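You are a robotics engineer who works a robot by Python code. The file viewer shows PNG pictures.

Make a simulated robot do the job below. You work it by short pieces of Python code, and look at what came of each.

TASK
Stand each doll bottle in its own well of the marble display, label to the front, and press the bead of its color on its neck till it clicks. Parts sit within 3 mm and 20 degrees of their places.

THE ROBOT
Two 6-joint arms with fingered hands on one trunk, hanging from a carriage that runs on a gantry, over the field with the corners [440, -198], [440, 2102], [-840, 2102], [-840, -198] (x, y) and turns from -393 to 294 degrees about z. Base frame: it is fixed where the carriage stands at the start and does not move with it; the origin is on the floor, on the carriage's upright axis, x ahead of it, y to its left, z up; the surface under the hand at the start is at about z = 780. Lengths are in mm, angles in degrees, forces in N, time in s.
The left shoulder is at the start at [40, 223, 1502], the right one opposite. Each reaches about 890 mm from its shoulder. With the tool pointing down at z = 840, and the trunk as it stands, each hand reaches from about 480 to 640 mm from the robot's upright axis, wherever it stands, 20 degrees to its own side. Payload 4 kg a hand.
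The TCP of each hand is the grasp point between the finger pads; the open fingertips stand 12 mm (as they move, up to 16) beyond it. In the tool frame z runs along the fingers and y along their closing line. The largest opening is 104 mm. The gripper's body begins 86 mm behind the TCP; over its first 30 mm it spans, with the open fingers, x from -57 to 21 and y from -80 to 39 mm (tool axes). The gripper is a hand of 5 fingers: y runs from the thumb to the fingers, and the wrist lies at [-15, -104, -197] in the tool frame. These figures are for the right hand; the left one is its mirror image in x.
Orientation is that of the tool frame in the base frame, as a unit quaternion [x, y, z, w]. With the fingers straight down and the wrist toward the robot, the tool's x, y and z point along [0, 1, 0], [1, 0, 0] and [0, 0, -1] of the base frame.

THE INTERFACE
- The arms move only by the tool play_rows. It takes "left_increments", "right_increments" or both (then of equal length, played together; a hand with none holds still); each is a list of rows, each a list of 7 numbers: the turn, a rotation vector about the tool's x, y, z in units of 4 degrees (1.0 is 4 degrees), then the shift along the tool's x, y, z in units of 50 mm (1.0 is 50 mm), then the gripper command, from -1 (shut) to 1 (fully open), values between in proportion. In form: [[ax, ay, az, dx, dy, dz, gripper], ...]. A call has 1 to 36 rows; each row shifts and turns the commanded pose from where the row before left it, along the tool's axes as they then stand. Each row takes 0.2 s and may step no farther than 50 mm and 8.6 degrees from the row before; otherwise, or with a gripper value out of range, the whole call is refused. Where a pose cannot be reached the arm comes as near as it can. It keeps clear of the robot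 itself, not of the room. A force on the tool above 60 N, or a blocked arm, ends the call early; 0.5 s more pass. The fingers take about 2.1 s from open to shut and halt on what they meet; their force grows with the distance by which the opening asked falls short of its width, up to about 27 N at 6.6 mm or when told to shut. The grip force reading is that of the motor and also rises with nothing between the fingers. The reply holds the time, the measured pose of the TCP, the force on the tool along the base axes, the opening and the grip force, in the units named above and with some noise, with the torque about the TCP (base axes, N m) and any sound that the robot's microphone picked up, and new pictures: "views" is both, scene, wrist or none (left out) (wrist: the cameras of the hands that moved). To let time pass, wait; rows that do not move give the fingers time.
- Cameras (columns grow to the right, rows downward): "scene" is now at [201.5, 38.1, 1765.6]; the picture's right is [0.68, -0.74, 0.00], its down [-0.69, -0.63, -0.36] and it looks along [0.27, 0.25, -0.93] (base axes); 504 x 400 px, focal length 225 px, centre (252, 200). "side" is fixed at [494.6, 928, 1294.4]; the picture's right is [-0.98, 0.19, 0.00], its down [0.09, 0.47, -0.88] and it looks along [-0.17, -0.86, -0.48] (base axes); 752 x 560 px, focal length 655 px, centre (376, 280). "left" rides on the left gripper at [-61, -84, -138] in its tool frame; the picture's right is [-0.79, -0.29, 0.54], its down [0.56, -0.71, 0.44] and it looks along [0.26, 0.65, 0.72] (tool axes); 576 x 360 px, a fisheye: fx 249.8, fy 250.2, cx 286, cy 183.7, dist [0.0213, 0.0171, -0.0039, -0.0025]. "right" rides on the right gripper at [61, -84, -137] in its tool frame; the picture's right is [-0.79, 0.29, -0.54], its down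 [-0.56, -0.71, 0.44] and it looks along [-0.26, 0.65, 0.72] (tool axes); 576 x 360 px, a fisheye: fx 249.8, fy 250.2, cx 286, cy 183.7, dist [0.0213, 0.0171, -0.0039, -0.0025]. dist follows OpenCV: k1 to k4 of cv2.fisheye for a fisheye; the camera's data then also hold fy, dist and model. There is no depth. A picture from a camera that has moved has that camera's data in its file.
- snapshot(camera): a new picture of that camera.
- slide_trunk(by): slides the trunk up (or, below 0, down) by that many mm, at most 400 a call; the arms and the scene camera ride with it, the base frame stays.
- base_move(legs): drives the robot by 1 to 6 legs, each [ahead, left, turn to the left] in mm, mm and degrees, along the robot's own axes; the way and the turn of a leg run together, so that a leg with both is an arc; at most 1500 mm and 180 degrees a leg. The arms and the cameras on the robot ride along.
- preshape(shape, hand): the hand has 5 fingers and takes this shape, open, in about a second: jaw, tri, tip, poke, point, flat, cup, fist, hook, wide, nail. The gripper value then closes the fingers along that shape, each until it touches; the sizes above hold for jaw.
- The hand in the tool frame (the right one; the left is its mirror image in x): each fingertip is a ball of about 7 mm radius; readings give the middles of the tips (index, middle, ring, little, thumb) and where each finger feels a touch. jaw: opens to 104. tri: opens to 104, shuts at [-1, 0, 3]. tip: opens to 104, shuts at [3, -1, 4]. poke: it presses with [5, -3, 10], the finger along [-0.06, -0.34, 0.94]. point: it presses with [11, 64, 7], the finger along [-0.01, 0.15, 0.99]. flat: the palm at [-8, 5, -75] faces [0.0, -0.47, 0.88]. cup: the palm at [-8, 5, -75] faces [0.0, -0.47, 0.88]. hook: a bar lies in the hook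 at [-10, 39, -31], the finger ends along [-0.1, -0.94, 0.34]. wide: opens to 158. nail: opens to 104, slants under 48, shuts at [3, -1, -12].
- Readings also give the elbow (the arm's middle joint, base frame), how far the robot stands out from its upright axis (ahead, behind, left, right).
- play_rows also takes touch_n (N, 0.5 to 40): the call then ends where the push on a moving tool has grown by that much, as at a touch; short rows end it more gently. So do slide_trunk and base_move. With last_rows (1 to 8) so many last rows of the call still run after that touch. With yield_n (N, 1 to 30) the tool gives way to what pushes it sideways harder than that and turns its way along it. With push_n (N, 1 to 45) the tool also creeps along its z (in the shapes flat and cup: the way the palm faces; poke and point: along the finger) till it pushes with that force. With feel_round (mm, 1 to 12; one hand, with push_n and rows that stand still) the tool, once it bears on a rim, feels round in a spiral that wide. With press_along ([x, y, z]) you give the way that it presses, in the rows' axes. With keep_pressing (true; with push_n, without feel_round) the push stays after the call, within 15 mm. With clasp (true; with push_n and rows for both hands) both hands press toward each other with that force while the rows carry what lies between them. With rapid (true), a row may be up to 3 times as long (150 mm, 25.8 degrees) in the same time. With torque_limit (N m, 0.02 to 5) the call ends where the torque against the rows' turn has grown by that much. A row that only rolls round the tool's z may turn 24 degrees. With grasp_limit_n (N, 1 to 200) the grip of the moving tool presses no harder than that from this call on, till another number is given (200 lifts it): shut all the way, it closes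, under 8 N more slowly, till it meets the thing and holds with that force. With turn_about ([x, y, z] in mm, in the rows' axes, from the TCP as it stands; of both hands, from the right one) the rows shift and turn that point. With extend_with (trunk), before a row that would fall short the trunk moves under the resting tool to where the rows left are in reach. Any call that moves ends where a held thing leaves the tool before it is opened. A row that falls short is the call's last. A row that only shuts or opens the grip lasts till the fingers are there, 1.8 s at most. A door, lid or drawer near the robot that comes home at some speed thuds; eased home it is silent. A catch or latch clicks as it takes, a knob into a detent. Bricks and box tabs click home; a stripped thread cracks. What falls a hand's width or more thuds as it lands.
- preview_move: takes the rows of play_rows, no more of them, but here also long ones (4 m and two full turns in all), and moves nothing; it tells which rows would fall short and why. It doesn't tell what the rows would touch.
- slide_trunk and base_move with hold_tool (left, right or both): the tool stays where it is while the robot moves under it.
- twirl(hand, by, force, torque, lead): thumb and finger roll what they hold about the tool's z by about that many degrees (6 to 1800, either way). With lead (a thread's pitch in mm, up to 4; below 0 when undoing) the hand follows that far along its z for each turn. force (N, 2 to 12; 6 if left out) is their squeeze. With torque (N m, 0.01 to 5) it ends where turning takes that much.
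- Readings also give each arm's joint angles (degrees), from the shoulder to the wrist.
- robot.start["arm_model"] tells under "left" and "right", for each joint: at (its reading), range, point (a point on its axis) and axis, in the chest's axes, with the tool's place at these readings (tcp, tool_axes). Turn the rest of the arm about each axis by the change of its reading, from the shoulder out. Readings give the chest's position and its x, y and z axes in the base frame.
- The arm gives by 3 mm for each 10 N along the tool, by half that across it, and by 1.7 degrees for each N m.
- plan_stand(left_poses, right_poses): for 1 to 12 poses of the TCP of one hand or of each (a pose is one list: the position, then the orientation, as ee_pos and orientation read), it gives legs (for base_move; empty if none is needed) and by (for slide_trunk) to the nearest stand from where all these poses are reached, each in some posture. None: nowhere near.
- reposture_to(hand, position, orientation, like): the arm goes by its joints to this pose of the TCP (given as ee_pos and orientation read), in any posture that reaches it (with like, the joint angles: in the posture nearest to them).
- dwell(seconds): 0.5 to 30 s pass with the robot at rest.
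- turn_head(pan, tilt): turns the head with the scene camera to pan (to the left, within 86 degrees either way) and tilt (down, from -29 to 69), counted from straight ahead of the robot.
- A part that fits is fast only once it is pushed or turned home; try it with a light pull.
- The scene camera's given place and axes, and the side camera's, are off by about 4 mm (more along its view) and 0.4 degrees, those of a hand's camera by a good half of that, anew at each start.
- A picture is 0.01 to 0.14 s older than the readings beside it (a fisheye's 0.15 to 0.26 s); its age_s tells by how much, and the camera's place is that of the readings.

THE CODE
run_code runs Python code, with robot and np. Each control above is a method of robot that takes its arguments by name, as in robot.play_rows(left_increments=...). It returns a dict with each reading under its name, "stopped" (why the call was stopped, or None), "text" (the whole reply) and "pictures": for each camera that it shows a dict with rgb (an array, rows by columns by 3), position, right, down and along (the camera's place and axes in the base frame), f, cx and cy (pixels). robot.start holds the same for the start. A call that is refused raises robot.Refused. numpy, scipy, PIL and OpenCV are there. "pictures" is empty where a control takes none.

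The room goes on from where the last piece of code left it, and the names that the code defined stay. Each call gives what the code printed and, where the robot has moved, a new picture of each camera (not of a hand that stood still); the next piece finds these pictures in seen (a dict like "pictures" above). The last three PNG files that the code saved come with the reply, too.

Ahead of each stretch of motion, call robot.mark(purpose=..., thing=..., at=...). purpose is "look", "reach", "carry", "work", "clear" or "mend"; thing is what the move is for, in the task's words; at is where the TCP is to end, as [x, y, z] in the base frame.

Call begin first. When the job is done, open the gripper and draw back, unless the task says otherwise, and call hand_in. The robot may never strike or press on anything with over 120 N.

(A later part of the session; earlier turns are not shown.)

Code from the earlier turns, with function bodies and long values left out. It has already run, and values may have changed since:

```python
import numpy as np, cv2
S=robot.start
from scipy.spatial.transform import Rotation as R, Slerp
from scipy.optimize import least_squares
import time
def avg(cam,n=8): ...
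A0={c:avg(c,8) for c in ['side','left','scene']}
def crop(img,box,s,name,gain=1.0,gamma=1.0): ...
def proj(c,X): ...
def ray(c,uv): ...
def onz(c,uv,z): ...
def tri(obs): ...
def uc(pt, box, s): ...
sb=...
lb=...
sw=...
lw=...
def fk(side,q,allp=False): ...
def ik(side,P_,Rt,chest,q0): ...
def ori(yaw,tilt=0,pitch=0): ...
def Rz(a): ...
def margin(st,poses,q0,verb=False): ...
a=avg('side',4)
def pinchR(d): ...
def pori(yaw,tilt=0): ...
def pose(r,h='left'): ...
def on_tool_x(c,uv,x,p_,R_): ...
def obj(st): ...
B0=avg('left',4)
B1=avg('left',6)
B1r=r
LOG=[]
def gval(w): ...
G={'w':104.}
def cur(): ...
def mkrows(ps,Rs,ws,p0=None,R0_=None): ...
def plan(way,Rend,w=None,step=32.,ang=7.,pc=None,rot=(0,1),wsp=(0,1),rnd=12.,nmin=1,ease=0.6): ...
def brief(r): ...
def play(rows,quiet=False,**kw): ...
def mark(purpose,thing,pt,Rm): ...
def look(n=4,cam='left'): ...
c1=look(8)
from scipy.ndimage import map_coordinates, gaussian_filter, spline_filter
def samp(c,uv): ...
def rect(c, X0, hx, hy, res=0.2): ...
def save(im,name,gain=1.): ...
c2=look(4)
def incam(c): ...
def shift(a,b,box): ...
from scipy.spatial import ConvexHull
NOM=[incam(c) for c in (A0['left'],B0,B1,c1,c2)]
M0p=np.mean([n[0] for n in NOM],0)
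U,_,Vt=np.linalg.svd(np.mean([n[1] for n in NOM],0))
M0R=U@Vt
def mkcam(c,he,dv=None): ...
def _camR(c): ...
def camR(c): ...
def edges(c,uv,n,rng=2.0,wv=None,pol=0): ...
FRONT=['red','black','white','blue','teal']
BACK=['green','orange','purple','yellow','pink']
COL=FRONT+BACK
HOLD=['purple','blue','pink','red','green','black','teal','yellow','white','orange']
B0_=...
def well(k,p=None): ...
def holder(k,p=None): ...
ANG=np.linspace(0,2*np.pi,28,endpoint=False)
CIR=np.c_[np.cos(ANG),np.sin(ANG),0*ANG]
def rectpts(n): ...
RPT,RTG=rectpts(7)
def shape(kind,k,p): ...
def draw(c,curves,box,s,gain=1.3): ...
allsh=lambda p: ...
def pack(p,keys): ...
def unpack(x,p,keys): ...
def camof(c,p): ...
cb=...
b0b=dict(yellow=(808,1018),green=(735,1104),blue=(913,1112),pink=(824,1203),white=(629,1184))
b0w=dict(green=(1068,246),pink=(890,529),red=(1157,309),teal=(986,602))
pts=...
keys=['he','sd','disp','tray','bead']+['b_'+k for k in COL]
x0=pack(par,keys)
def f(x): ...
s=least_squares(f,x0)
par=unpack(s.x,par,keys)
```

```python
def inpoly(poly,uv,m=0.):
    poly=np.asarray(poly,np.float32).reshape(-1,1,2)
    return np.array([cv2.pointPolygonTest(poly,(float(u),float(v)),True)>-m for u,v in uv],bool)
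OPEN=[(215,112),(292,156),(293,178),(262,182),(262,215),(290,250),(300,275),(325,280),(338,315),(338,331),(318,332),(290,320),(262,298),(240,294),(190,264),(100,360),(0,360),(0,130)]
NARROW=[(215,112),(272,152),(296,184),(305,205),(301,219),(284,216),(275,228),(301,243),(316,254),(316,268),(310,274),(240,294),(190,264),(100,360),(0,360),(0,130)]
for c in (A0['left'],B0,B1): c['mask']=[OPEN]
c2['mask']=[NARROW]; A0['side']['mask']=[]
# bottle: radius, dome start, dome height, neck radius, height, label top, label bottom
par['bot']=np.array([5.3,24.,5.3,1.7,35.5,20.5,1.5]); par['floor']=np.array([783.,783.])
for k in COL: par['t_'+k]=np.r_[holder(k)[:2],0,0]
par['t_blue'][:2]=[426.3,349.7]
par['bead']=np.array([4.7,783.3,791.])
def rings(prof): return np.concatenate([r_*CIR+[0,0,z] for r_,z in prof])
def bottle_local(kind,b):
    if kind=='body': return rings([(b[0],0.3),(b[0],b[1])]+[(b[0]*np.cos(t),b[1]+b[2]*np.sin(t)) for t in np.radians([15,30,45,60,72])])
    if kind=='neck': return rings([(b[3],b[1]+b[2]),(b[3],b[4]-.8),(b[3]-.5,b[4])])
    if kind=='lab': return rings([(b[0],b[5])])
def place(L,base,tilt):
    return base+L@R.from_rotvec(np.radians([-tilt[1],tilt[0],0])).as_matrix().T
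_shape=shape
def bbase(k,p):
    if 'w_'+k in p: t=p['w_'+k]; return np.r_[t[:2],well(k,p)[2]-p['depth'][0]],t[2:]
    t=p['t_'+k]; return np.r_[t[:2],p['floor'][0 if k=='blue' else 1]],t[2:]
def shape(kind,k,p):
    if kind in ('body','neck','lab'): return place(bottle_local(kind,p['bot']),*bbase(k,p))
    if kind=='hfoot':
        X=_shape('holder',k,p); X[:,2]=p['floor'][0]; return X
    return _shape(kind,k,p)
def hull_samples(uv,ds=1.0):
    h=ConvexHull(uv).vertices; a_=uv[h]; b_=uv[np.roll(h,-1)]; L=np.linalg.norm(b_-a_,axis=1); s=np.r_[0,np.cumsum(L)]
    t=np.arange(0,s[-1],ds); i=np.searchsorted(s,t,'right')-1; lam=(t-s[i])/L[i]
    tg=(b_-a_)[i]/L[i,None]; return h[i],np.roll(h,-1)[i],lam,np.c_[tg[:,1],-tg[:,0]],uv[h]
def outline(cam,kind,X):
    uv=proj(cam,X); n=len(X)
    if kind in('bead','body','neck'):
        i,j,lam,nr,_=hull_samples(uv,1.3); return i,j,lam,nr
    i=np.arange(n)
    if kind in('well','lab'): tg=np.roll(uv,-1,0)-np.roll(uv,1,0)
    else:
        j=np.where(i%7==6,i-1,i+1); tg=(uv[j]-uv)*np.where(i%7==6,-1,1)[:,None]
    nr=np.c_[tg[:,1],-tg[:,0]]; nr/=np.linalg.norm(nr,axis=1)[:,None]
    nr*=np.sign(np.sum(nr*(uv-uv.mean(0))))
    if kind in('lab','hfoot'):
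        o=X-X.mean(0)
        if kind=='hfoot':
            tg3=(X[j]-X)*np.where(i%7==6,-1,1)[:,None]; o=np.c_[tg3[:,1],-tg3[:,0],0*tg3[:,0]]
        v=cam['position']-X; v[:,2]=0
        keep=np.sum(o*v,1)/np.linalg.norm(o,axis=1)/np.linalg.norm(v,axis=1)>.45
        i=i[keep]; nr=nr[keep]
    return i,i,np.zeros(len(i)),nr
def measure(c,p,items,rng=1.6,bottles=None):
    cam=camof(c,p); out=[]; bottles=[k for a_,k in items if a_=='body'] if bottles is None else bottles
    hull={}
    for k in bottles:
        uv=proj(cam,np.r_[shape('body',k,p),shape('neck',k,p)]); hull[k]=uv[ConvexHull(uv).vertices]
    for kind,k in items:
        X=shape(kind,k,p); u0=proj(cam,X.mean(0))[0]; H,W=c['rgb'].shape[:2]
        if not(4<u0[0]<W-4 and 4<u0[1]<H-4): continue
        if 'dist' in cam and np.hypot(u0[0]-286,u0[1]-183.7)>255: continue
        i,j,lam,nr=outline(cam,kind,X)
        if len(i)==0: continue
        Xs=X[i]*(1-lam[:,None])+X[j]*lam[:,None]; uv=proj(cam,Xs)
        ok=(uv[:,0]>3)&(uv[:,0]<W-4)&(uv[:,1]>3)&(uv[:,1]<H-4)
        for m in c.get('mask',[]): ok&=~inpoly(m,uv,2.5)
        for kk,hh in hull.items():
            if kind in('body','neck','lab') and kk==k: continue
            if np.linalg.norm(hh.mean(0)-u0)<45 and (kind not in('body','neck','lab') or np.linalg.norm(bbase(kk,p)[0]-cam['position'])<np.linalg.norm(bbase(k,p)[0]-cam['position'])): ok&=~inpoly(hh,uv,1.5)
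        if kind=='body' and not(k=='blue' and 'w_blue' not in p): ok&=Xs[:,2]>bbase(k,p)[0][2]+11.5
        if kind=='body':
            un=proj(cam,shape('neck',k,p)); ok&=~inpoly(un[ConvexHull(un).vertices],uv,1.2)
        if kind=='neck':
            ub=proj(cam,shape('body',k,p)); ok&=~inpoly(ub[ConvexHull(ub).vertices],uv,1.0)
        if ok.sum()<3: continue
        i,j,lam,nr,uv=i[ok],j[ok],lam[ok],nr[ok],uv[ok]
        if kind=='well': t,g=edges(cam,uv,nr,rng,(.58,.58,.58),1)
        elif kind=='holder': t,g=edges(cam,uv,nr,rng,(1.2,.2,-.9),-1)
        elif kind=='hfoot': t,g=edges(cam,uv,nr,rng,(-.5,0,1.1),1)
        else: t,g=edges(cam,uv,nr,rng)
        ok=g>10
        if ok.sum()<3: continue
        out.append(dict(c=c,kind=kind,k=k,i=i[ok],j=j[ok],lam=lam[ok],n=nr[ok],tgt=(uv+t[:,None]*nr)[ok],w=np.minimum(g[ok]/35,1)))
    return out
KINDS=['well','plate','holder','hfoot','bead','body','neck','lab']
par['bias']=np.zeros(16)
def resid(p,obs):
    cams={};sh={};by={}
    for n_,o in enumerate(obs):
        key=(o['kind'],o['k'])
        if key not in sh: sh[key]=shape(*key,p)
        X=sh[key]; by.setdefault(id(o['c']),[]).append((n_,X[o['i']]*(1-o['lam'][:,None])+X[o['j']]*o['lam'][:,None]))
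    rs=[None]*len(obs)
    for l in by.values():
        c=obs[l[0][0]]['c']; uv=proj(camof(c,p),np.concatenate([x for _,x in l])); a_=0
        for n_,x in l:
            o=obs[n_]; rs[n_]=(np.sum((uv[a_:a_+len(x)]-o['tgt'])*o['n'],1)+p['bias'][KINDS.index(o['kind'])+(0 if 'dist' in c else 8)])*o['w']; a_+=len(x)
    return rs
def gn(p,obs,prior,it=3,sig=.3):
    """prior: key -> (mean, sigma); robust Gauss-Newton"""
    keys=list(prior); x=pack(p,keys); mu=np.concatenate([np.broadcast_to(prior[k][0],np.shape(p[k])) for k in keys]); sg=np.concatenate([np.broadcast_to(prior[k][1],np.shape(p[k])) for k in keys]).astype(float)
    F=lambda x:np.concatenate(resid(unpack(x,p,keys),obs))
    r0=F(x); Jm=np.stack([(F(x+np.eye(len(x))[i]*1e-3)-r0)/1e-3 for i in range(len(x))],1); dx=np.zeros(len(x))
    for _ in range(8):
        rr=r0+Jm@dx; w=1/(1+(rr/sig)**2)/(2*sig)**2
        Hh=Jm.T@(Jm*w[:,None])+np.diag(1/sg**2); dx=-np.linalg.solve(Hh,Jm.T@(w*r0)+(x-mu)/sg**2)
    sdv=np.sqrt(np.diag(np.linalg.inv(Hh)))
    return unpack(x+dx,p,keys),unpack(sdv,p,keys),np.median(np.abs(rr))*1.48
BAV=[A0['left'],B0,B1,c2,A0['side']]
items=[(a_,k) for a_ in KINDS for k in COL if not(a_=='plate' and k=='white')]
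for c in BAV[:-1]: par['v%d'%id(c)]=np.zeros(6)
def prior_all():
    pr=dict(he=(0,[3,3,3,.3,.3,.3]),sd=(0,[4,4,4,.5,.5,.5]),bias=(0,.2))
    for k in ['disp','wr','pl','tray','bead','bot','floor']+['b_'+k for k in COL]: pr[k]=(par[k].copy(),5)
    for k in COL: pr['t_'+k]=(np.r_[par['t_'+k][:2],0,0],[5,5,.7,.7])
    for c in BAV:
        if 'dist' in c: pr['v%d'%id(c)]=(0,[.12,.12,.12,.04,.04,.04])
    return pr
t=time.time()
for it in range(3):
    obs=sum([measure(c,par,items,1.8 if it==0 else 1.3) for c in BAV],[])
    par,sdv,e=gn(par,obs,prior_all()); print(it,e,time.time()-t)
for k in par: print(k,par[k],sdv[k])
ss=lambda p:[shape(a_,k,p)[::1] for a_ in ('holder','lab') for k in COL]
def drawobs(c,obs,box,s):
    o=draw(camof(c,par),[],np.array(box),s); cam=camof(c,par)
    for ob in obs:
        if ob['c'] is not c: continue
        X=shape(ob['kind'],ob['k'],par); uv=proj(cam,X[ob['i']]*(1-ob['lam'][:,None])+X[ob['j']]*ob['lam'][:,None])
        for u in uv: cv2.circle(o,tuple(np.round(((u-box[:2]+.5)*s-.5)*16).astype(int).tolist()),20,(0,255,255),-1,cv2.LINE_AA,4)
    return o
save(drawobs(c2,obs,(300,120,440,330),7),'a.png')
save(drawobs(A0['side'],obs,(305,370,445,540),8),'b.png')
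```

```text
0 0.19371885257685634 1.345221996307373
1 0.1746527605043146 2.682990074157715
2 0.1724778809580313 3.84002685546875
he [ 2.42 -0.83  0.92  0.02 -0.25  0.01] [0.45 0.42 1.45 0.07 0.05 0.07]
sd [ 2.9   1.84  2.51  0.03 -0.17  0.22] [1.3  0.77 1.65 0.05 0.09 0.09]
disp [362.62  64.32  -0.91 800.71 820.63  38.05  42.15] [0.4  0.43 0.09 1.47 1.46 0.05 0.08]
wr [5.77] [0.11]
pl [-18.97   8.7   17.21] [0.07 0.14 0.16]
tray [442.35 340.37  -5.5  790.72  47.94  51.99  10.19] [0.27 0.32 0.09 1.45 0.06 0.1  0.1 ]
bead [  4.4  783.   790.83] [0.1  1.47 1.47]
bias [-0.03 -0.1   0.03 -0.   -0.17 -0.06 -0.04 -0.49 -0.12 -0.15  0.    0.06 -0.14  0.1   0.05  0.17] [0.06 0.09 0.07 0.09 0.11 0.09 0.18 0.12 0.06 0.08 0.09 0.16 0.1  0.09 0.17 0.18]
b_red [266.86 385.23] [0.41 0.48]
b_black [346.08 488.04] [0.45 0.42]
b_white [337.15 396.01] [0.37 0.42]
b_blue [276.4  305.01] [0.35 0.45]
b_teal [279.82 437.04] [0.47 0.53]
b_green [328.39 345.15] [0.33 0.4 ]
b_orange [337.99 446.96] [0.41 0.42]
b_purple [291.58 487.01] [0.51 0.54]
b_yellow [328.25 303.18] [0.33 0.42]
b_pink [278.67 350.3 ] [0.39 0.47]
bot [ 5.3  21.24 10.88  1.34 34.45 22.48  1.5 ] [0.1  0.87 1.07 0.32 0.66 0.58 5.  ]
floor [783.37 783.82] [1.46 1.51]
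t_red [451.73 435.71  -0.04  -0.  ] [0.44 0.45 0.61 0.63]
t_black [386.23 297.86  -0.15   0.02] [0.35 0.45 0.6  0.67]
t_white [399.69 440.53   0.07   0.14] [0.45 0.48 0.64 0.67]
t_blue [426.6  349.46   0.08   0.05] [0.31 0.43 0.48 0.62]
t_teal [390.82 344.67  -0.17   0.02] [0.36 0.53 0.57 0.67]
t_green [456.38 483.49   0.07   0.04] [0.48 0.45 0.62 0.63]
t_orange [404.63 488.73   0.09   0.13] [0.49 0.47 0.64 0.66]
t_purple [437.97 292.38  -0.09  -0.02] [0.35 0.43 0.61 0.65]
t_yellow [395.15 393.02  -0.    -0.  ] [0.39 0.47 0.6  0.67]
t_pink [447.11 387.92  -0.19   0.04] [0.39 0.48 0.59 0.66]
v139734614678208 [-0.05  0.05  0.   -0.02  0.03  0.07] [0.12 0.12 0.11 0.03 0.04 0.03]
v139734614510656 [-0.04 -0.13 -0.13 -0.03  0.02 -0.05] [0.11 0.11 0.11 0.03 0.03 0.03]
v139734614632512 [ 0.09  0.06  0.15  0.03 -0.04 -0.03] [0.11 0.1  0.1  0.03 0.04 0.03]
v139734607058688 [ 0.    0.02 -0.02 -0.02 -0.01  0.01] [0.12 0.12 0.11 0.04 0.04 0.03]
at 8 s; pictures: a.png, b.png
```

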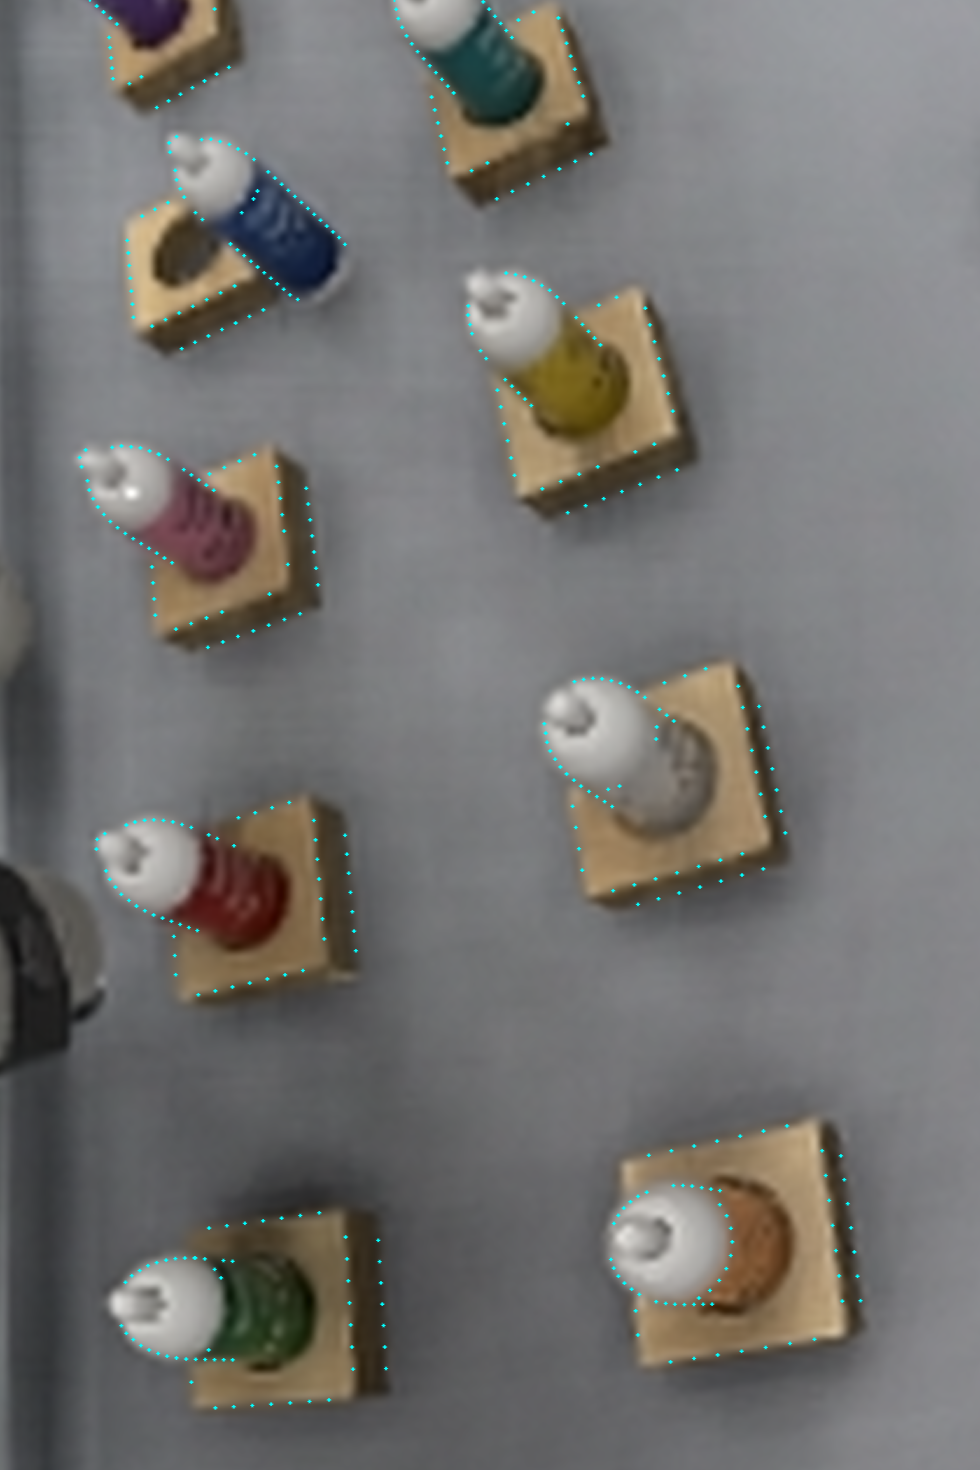

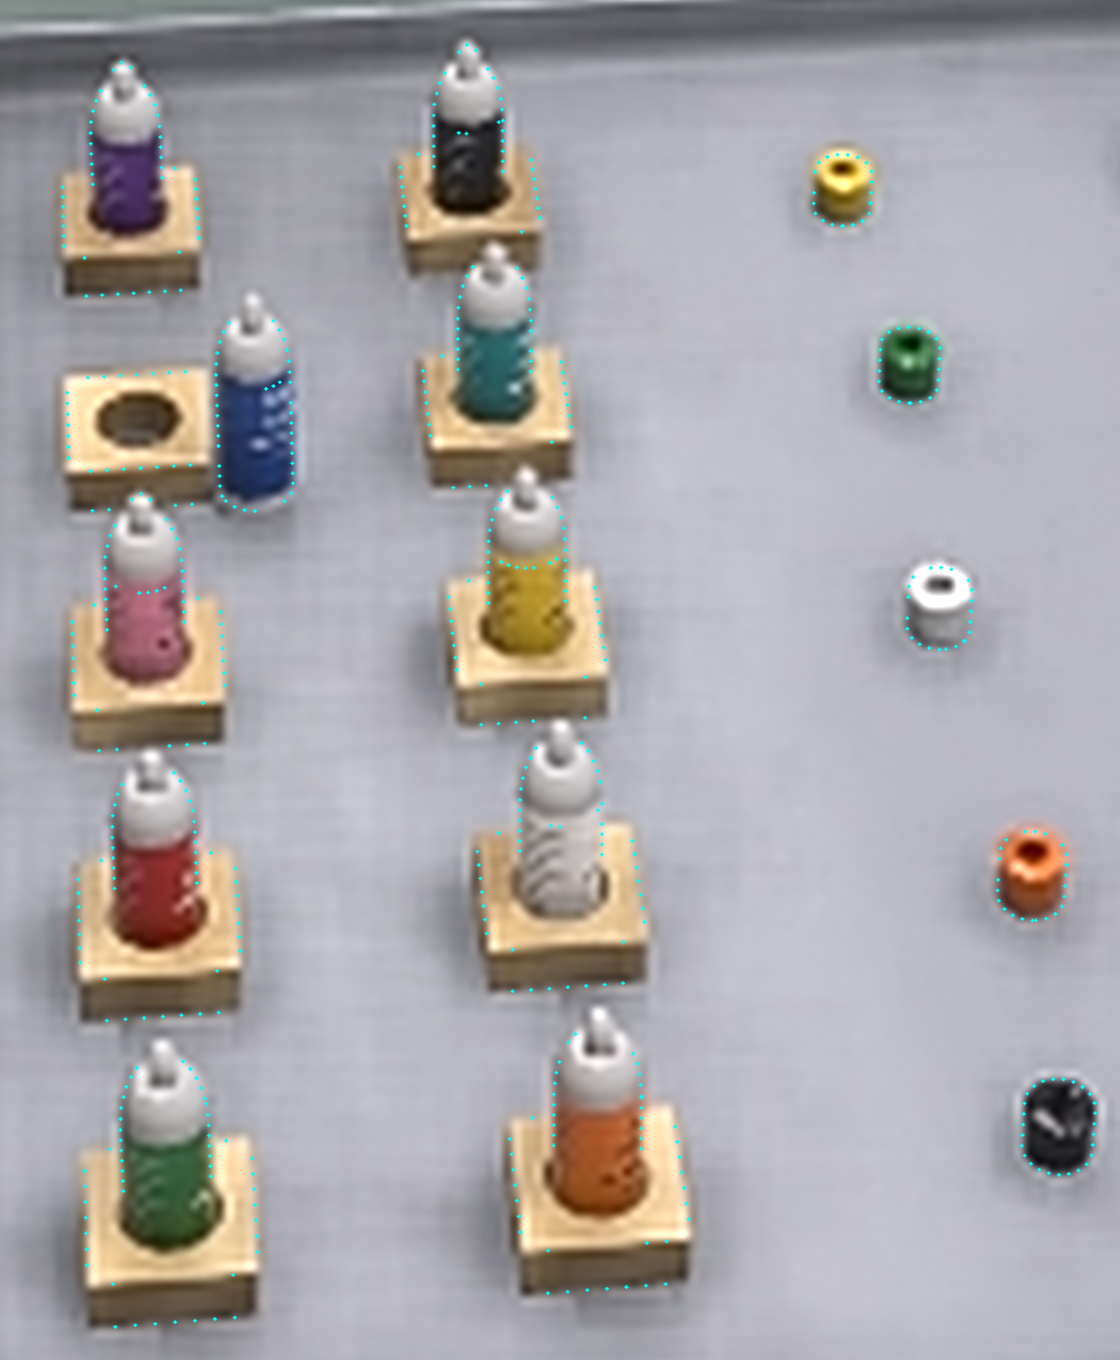

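```python
par['bot']=np.array([5.3,25.,4.,1.7,35.3,23.3,1.5])
par['disp'][3:5]-=.4
def prior_all():
    pr=dict(he=(0,[3,3,3,.3,.3,.3]),sd=(0,[4,4,4,.5,.5,.5]),bias=(0,.1))
    for k in ['disp','wr','pl','tray','bead','bot','floor']+['b_'+k for k in COL]: pr[k]=(par[k].copy(),5)
    pr['disp']=(np.r_[par['disp'][:3],800,820,38,42],[5,5,5,.8,.8,.05,.05])
    pr['bot']=(np.array([5.3,25.,4.,1.7,35.3,23.3,1.5]),[.3,.5,.3,.1,.5,1,1])
    for k in COL: pr['t_'+k]=(np.r_[par['t_'+k][:2],0,0],[5,5,.4,.4])
    for c in BAV:
        if 'dist' in c: pr['v%d'%id(c)]=(0,[.12,.12,.12,.04,.04,.04])
    return pr
for it in range(4):
    obs=sum([measure(c,par,items,1.5 if it==0 else 1.2) for c in BAV],[])
    par,sdv,e=gn(par,obs,prior_all()); print(it,e)
for k in ['he','sd','disp','wr','tray','bead','bot','floor','bias']: print(k,par[k],sdv[k])
for k in COL: print(k,par['t_'+k],par['t_'+k][:2]-holder(k)[:2])
save(drawobs(c2,obs,(300,120,440,330),7),'a.png')
def unwrap(cam,base,tilt,z0=1,z1=26,amax=200,res=.1):
    # columns: angle from the front (-x), positive to the viewer's right (-y), i.e. counter-clockwise from above
    th=np.radians(np.arange(-amax,amax/2+.1,1.)); zs=np.arange(z1,z0,-res); rb=par['bot'][0]
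    T,Z=np.meshgrid(th,zs); L=np.stack([-rb*np.cos(T),-rb*np.sin(T),Z],-1).reshape(-1,3)
    X=place(L,base,tilt); nrm=place(L*[1,1,0],np.zeros(3),tilt)/rb
    v=cam['position']-X; vh=v*[1,1,0]; vis=np.sum(nrm*vh,1)/np.linalg.norm(vh,axis=1)
    im=samp(cam,proj(cam,X)); im[vis<.15]=90
    return im.reshape(*T.shape,3)
def grid(im,amax=200):
    im=np.ascontiguousarray(np.clip(im,0,255).astype(np.uint8))
    for a_ in range(-180,91,30): cv2.line(im,(a_+amax,0),(a_+amax,25 if a_==0 else 10),(0,0,0),2 if a_%90==0 else 1)
    return im
cs_=camof(A0['side'],par); ch=camof(c2,par)
rows_=[np.hstack([grid(unwrap(cam,*bbase(k,par),z0=5)*g) for k in grp]) for grp in (FRONT,BACK) for cam,g in ((cs_,1.2),(ch,1.6))]
save(np.vstack(rows_),'b.png')
```

```text
0 0.18423913719484114
1 0.17515274154981428
2 0.17468750265694882
3 0.17444554920613892
he [ 2.44 -0.82  1.66  0.01 -0.24 -0.01] [0.43 0.41 0.6  0.07 0.05 0.06]
sd [ 2.56  1.75  1.24  0.02 -0.15  0.16] [1.21 0.7  1.12 0.05 0.08 0.08]
disp [362.66  64.52  -0.92 800.07 820.03  38.02  42.03] [0.39 0.35 0.09 0.54 0.53 0.03 0.04]
wr [5.73] [0.09]
tray [442.41 340.42  -5.53 790.13  47.92  51.95  10.17] [0.25 0.27 0.09 0.57 0.06 0.1  0.07]
bead [  4.29 782.3  790.01] [0.07 0.59 0.6 ]
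bot [ 5.23 25.4   4.19  1.6  34.66 24.02  1.5 ] [0.07 0.28 0.29 0.08 0.28 0.28 1.  ]
floor [782.68 782.88] [0.58 0.62]
bias [-0.01 -0.03  0.03 -0.01 -0.05 -0.03 -0.06 -0.14 -0.09 -0.07  0.01  0.03 -0.02  0.11 -0.03 -0.02] [0.05 0.06 0.06 0.06 0.07 0.06 0.09 0.07 0.05 0.06 0.07 0.09 0.07 0.06 0.08 0.08]
red [451.78 435.8   -0.05   0.03] [ 0.14 -0.02]
black [386.28 297.6   -0.08  -0.02] [ 0.2  -0.12]
white [399.89 440.65   0.05   0.01] [-0.04 -0.18]
blue [426.65 349.61   0.04   0.02] [-15.76   9.19]
teal [390.85 345.16  -0.07   0.01] [ 0.15 -0.27]
green [456.42 483.52  -0.06   0.01] [ 0.17 -0.  ]
orange [404.69 488.62  -0.02   0.03] [0.14 0.09]
purple [437.99 292.49  -0.08  -0.01] [ 0.2  -0.23]
yellow [395.32 393.23   0.04   0.01] [0.01 0.1 ]
pink [447.2  388.     0.01   0.04] [ 0.18 -0.12]
at 8 s; pictures: a.png, b.png
```

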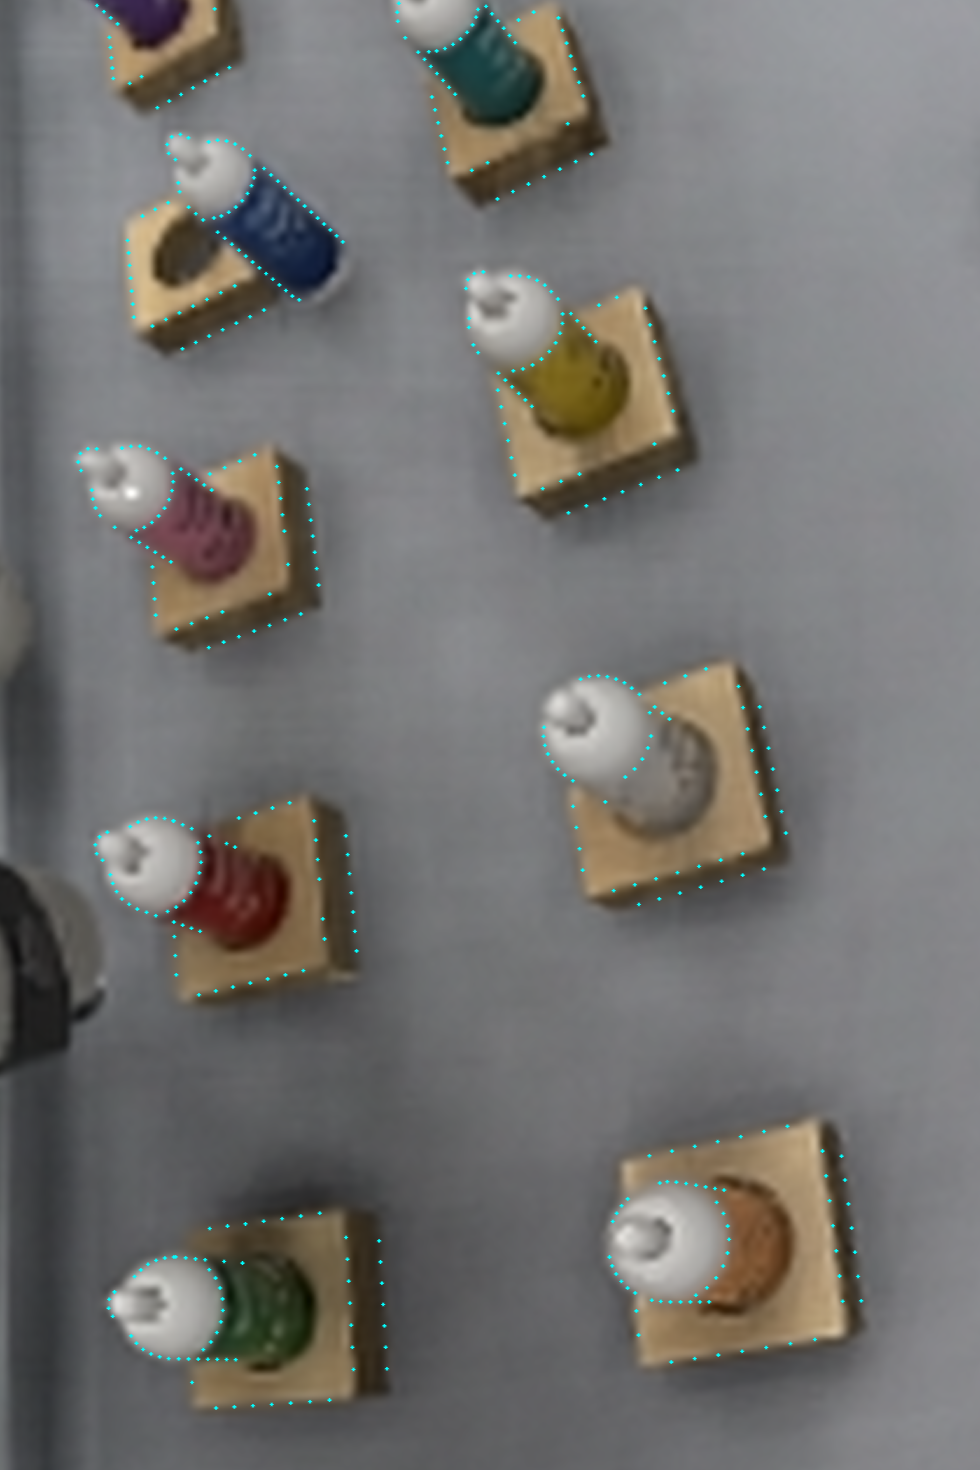

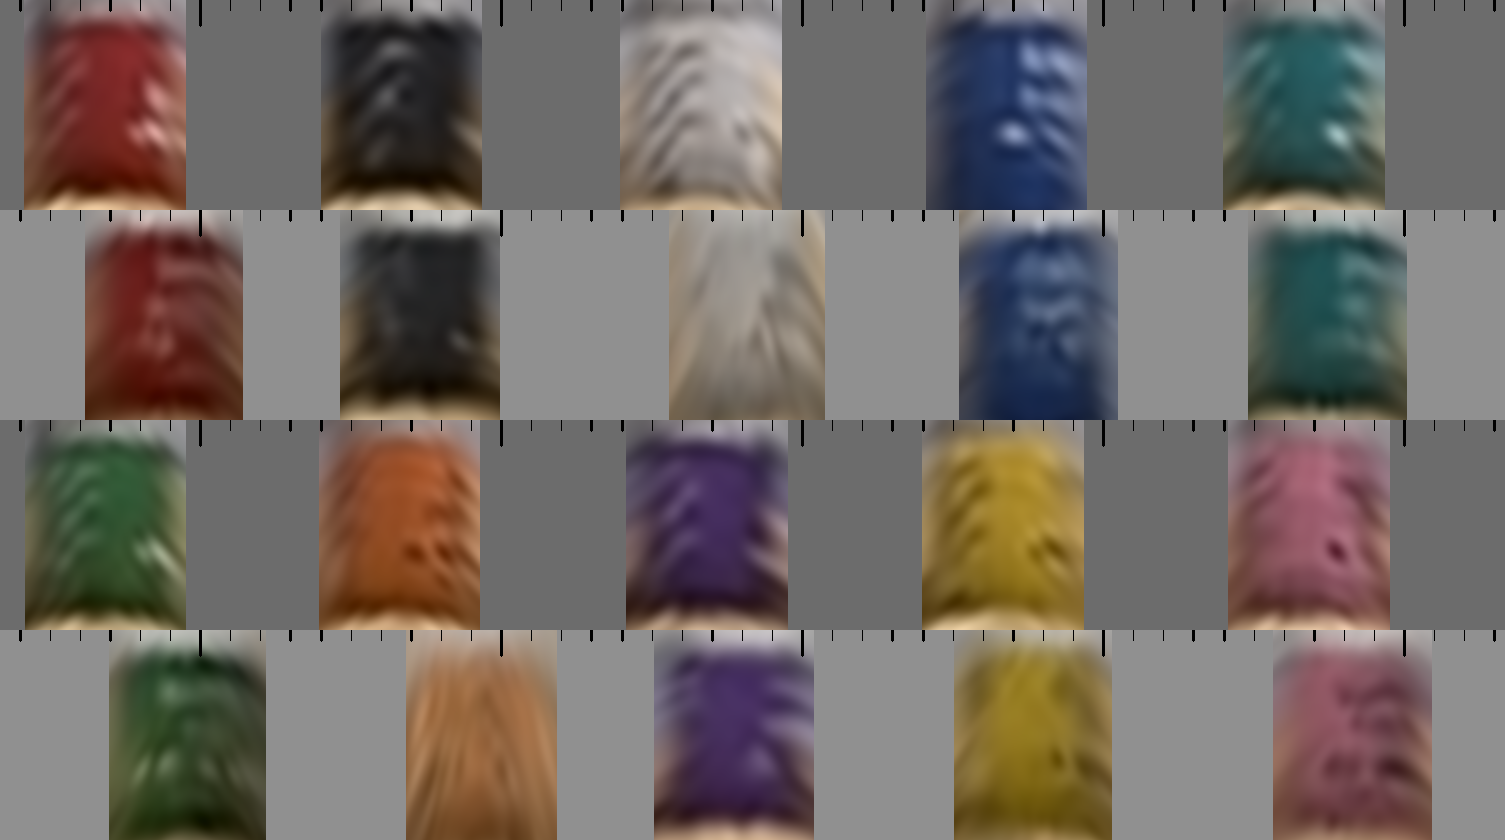

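```python
def upright(cam,base,tilt=(0,0),h=(-2,40),wd=9,res=.08):
    # view square to the line of sight, bottle upright
    mid=base+[0,0,18]; v=cam['position']-mid; v/=np.linalg.norm(v); rt=np.cross([0,0,1.],v); rt/=np.linalg.norm(rt); up=np.cross(v,rt)
    A_,B_=np.meshgrid(np.arange(-wd,wd,res),np.arange(17,-17,-res))
    return samp(cam,proj(cam,(mid+A_[...,None]*rt+B_[...,None]*up).reshape(-1,3))).reshape(*A_.shape,3)
def sharpen(im,s=7,k=1.0): return im+k*(im-gaussian_filter(im,(s,s,0)))
out=[]
for cam,g in ((cs_,1.2),(ch,1.5),(camof(c1,par),1.45)):
    out.append(np.hstack([sharpen(upright(cam,bbase(k,par)[0]))*g for k in ['red','blue','teal','green','pink','yellow','white']]))
save(np.vstack(out),'a.png')
for k in COL:
    v=ch['position']-bbase(k,par)[0]; v2=cs_['position']-bbase(k,par)[0]
    print(k,np.degrees(np.arctan2(-v[1],-v[0])).round(),np.degrees(np.arctan2(-v2[1],-v2[0])).round())
import os,glob
print(glob.glob('/usr/share/fonts/**/*.ttf',recursive=True)[:10])
```

```text
red -36.0 -95.0
black -81.0 -100.0
white -55.0 -101.0
blue -65.0 -97.0
teal -77.0 -100.0
green -13.0 -95.0
orange -20.0 -102.0
purple -69.0 -95.0
yellow -70.0 -101.0
pink -52.0 -95.0
[]
at 8 s; pictures: a.png
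```

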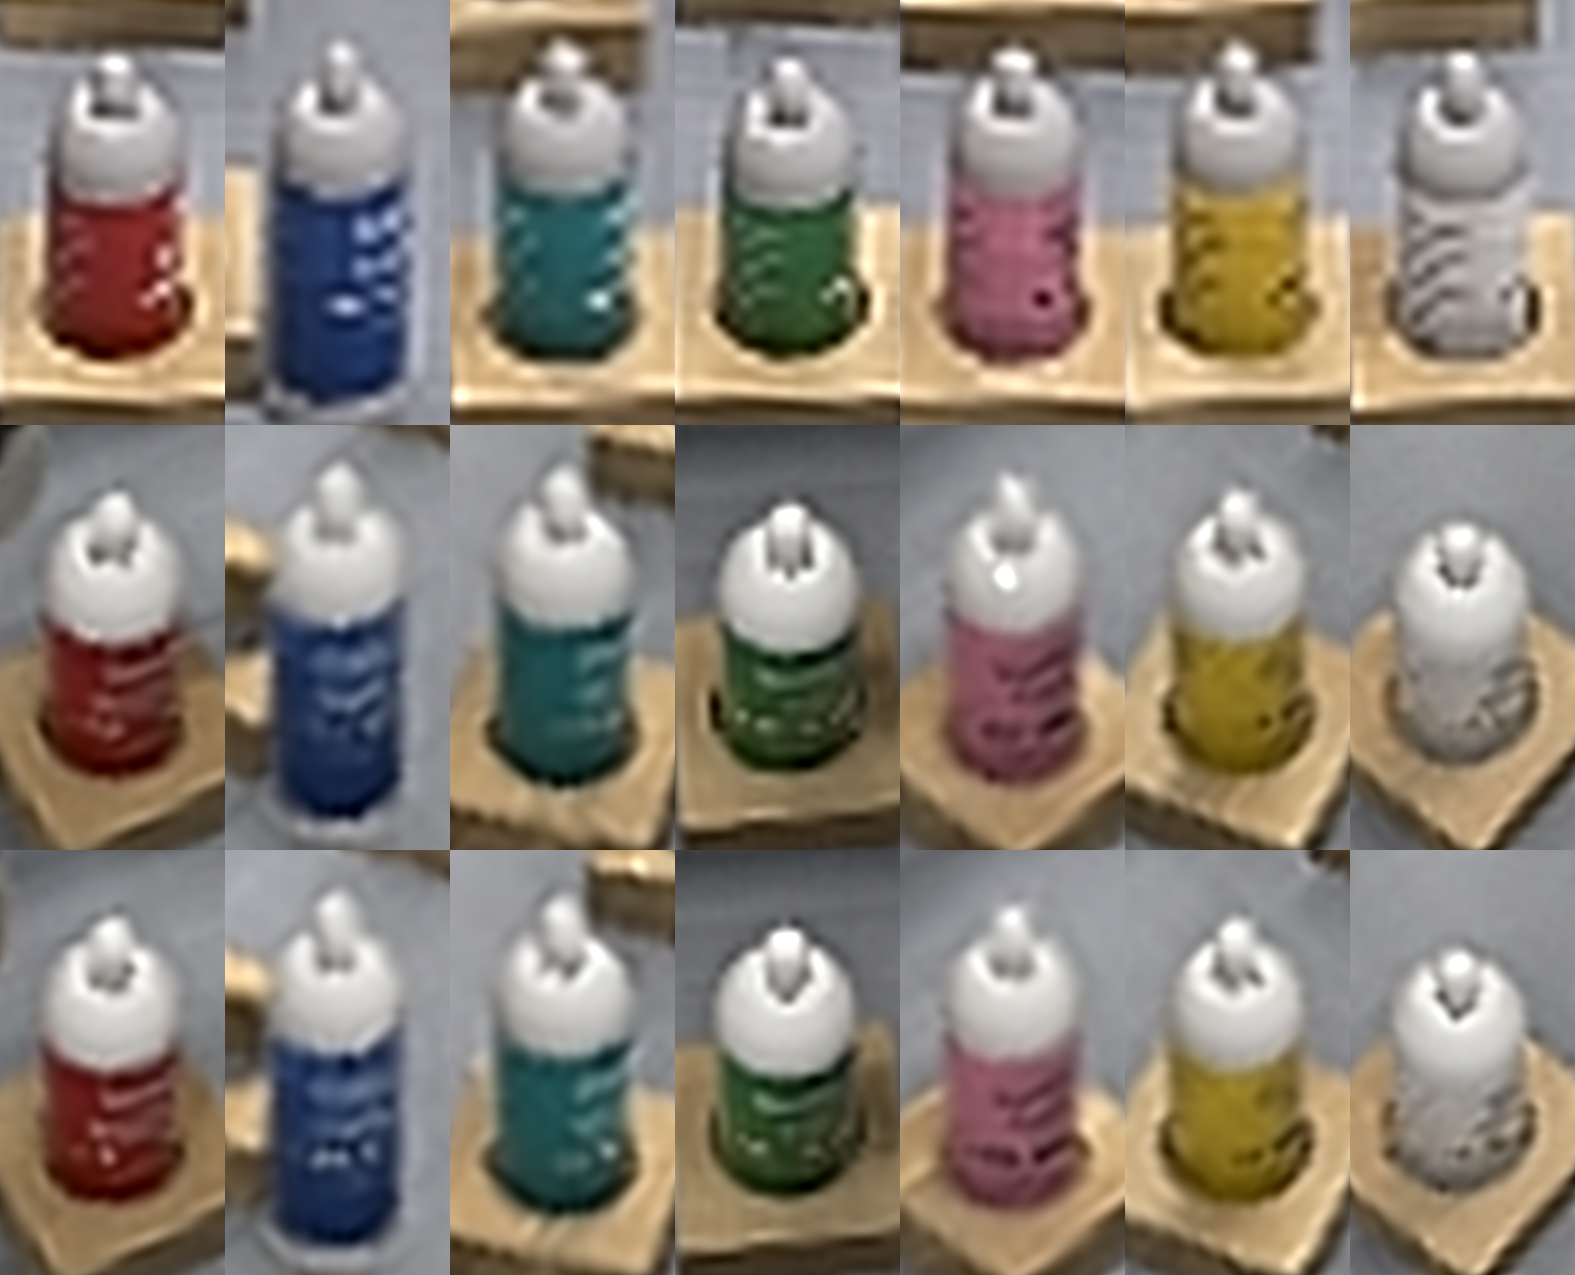

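```python
def ballring(cam,X,r_,n=40):
    v=X-cam['position']; v/=np.linalg.norm(v); a_=np.cross(v,[0,0,1.]); a_/=np.linalg.norm(a_); b_=np.cross(v,a_)
    t=np.linspace(0,2*np.pi,n,endpoint=False); return X+r_*(np.outer(np.cos(t),a_)+np.outer(np.sin(t),b_))
def tips(r):
    p,Rm=pose(r); ft=np.array(r['left_fingertips']); return p+Rm@ft[0],p+Rm@ft[4]
ti,tt=tips(c2['state']); print(ti,tt)
o1=draw(ch,[ballring(ch,ti,7.3),ballring(ch,tt,7.3)],np.array((265,170,345,285)),9,1.6)
cb1=camof(B1,par); ti,tt=tips(B1r)
o2=draw(cb1,[ballring(cb1,ti,7.3)],np.array((250,135,305,190)),9,1.6); o3=draw(cb1,[ballring(cb1,tt,7.3)],np.array((295,280,350,340)),9,1.6)
save(np.hstack([o1,np.vstack([o2,o3])]),'a.png')
s2=look(6,'side'); cs2=camof(s2,par); ti,tt=tips(c2['state'])
o1=draw(cs2,[ballring(cs2,ti,7.3),ballring(cs2,tt,7.3)],np.array((300,415,365,495)),10,1.4)
ti,tt=tips(LOG and B1r)
ca=camof(a,par); p,Rm=pose(S); o2=draw(ca,[ballring(ca,p+Rm@[-11.3,56.7,2.8],7.3),ballring(ca,p+Rm@[0,-59,1.8],7.3)],np.array((380,190,540,260)),8,1.3)
save(o1,'b.png'); save(o2,'c.png')
```

```text
[453.3  415.11 838.17] [448.72 452.71 837.63]
at 8 s; pictures: a.png, b.png, c.png
```

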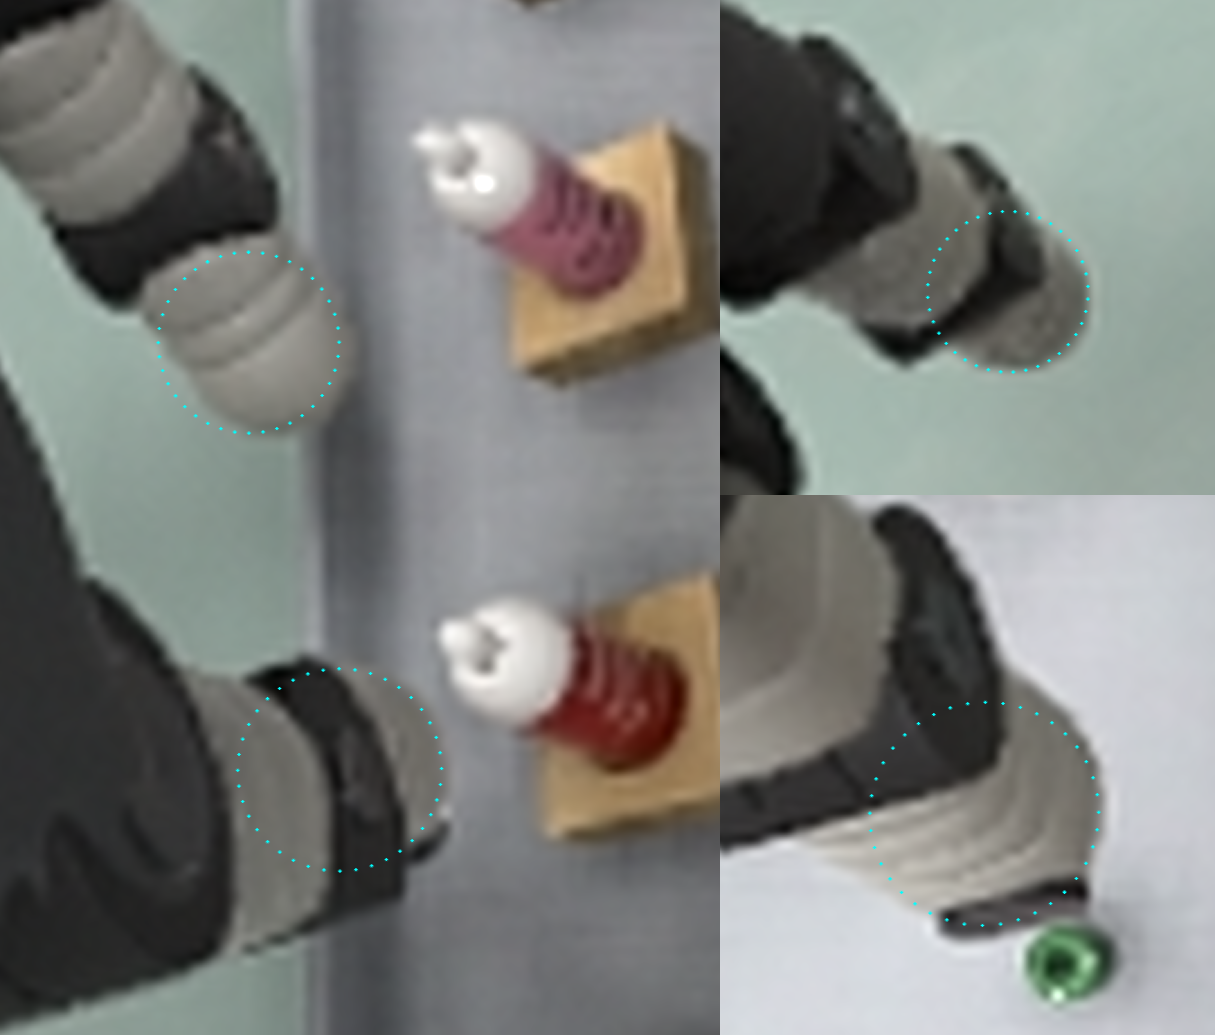

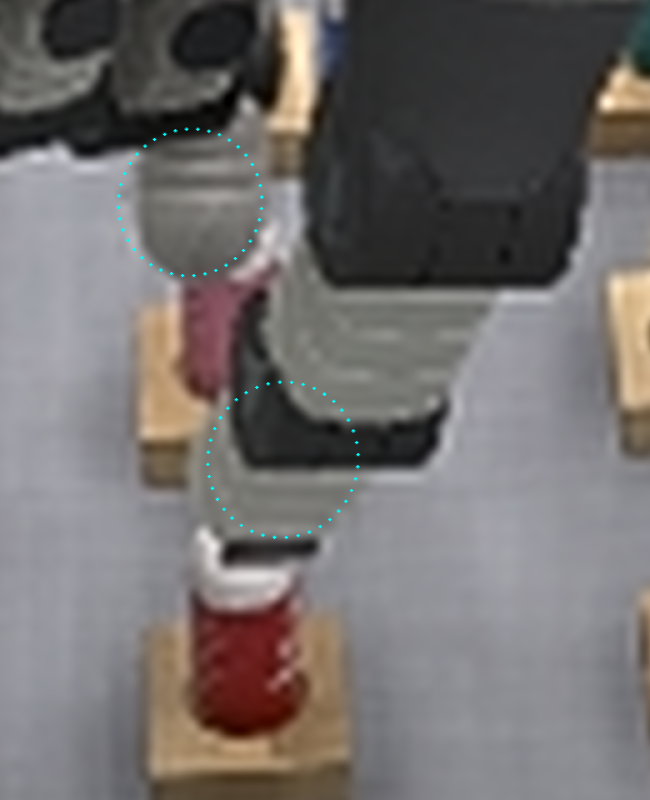

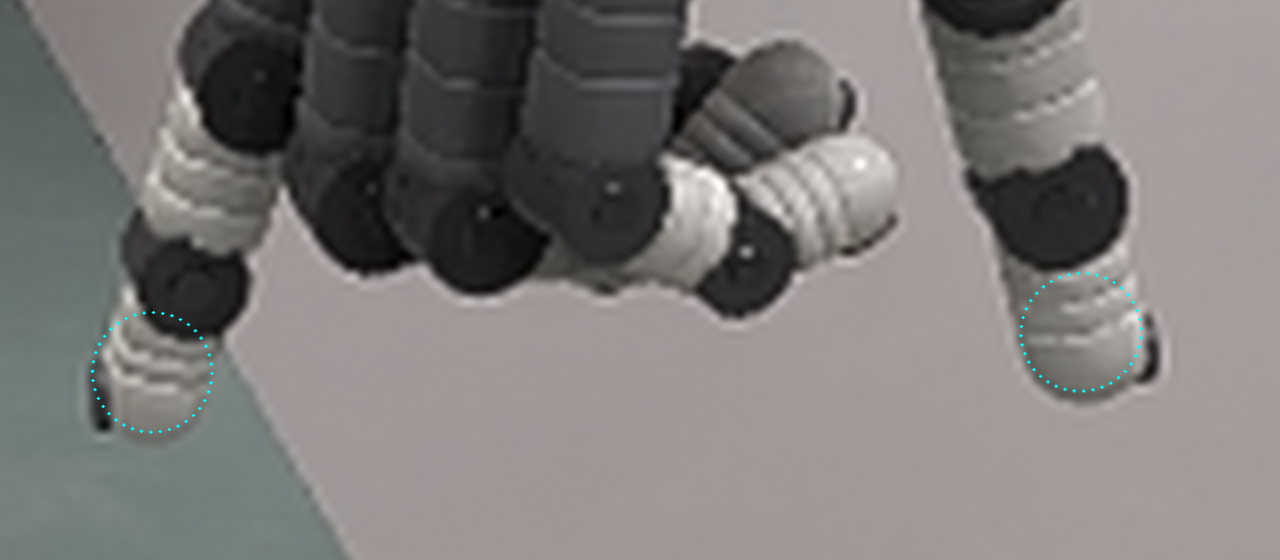

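```python
PC=np.array([-3.3,-1,3.6])
def still(n=1,w=None): return [[0,0,0,0,0,0,gval(G['w'] if w is None else w)]]*n
def go(way,Rend,w=None,settle=1,kw={},**k):
    rows=plan(way,Rend,w,**k); rows+=[[0,0,0,0,0,0,rows[-1][6]]]*settle
    r=play(rows,**kw); p,Rm=pose(r)
    print('   rows',len(rows),'err',p+Rm@(k.get('pc') if k.get('pc') is not None else PC)-way[-1],'rot',R.from_matrix(Rm@Rend.T).as_rotvec(degrees=True))
    return r
def hlook(n=4,mask=NARROW):
    c=look(n); c['mask']=[mask]; return c
GH=20.5
k='red'; tgt=bbase(k,par)[0]+[0,0,GH]; Rg=pori(-94,10)
mark("reach","red doll bottle",tgt,Rg)
r=go([tgt],Rg,step=12)
c3=hlook(6); s3=look(4,'side')
def showb(c,k,box,s,p=None,gain=1.5,extra=[]):
    p=p or par; cam=camof(c,p); cur_=[]
    for kind in('body','neck'):
        X=shape(kind,k,p); uv=proj(cam,X); i,j,lam,nr,_=hull_samples(uv,1.5); cur_.append(uv[i]*(1-lam[:,None])+uv[j]*lam[:,None])
    return draw(cam,cur_+extra,np.array(box),s,gain)
save(np.hstack([showb(c3,k,(265,185,345,285),9),crop(c3['rgb'],(265,185,345,285),9,None,1.6)]),'a.png')
save(showb(s3,k,(300,440,360,510),10),'b.png')
```

```text
t 9.2 pinch [450.34 436.2  802.65] F [-0.8, -0.2, -0.4] w 22.8 gf 0.1 idx [-6.  17.9  4.4] th [ -0.9 -19.6   2.7] stop None ["left joints allow a turn about the tool's z of: [100.0, -40.0]"]
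   rows 5 err [-1.44  0.39 -0.73] rot [-0.08 -0.03 -0.25]
at 9 s; pictures: scene, left, side, a.png, b.png
```

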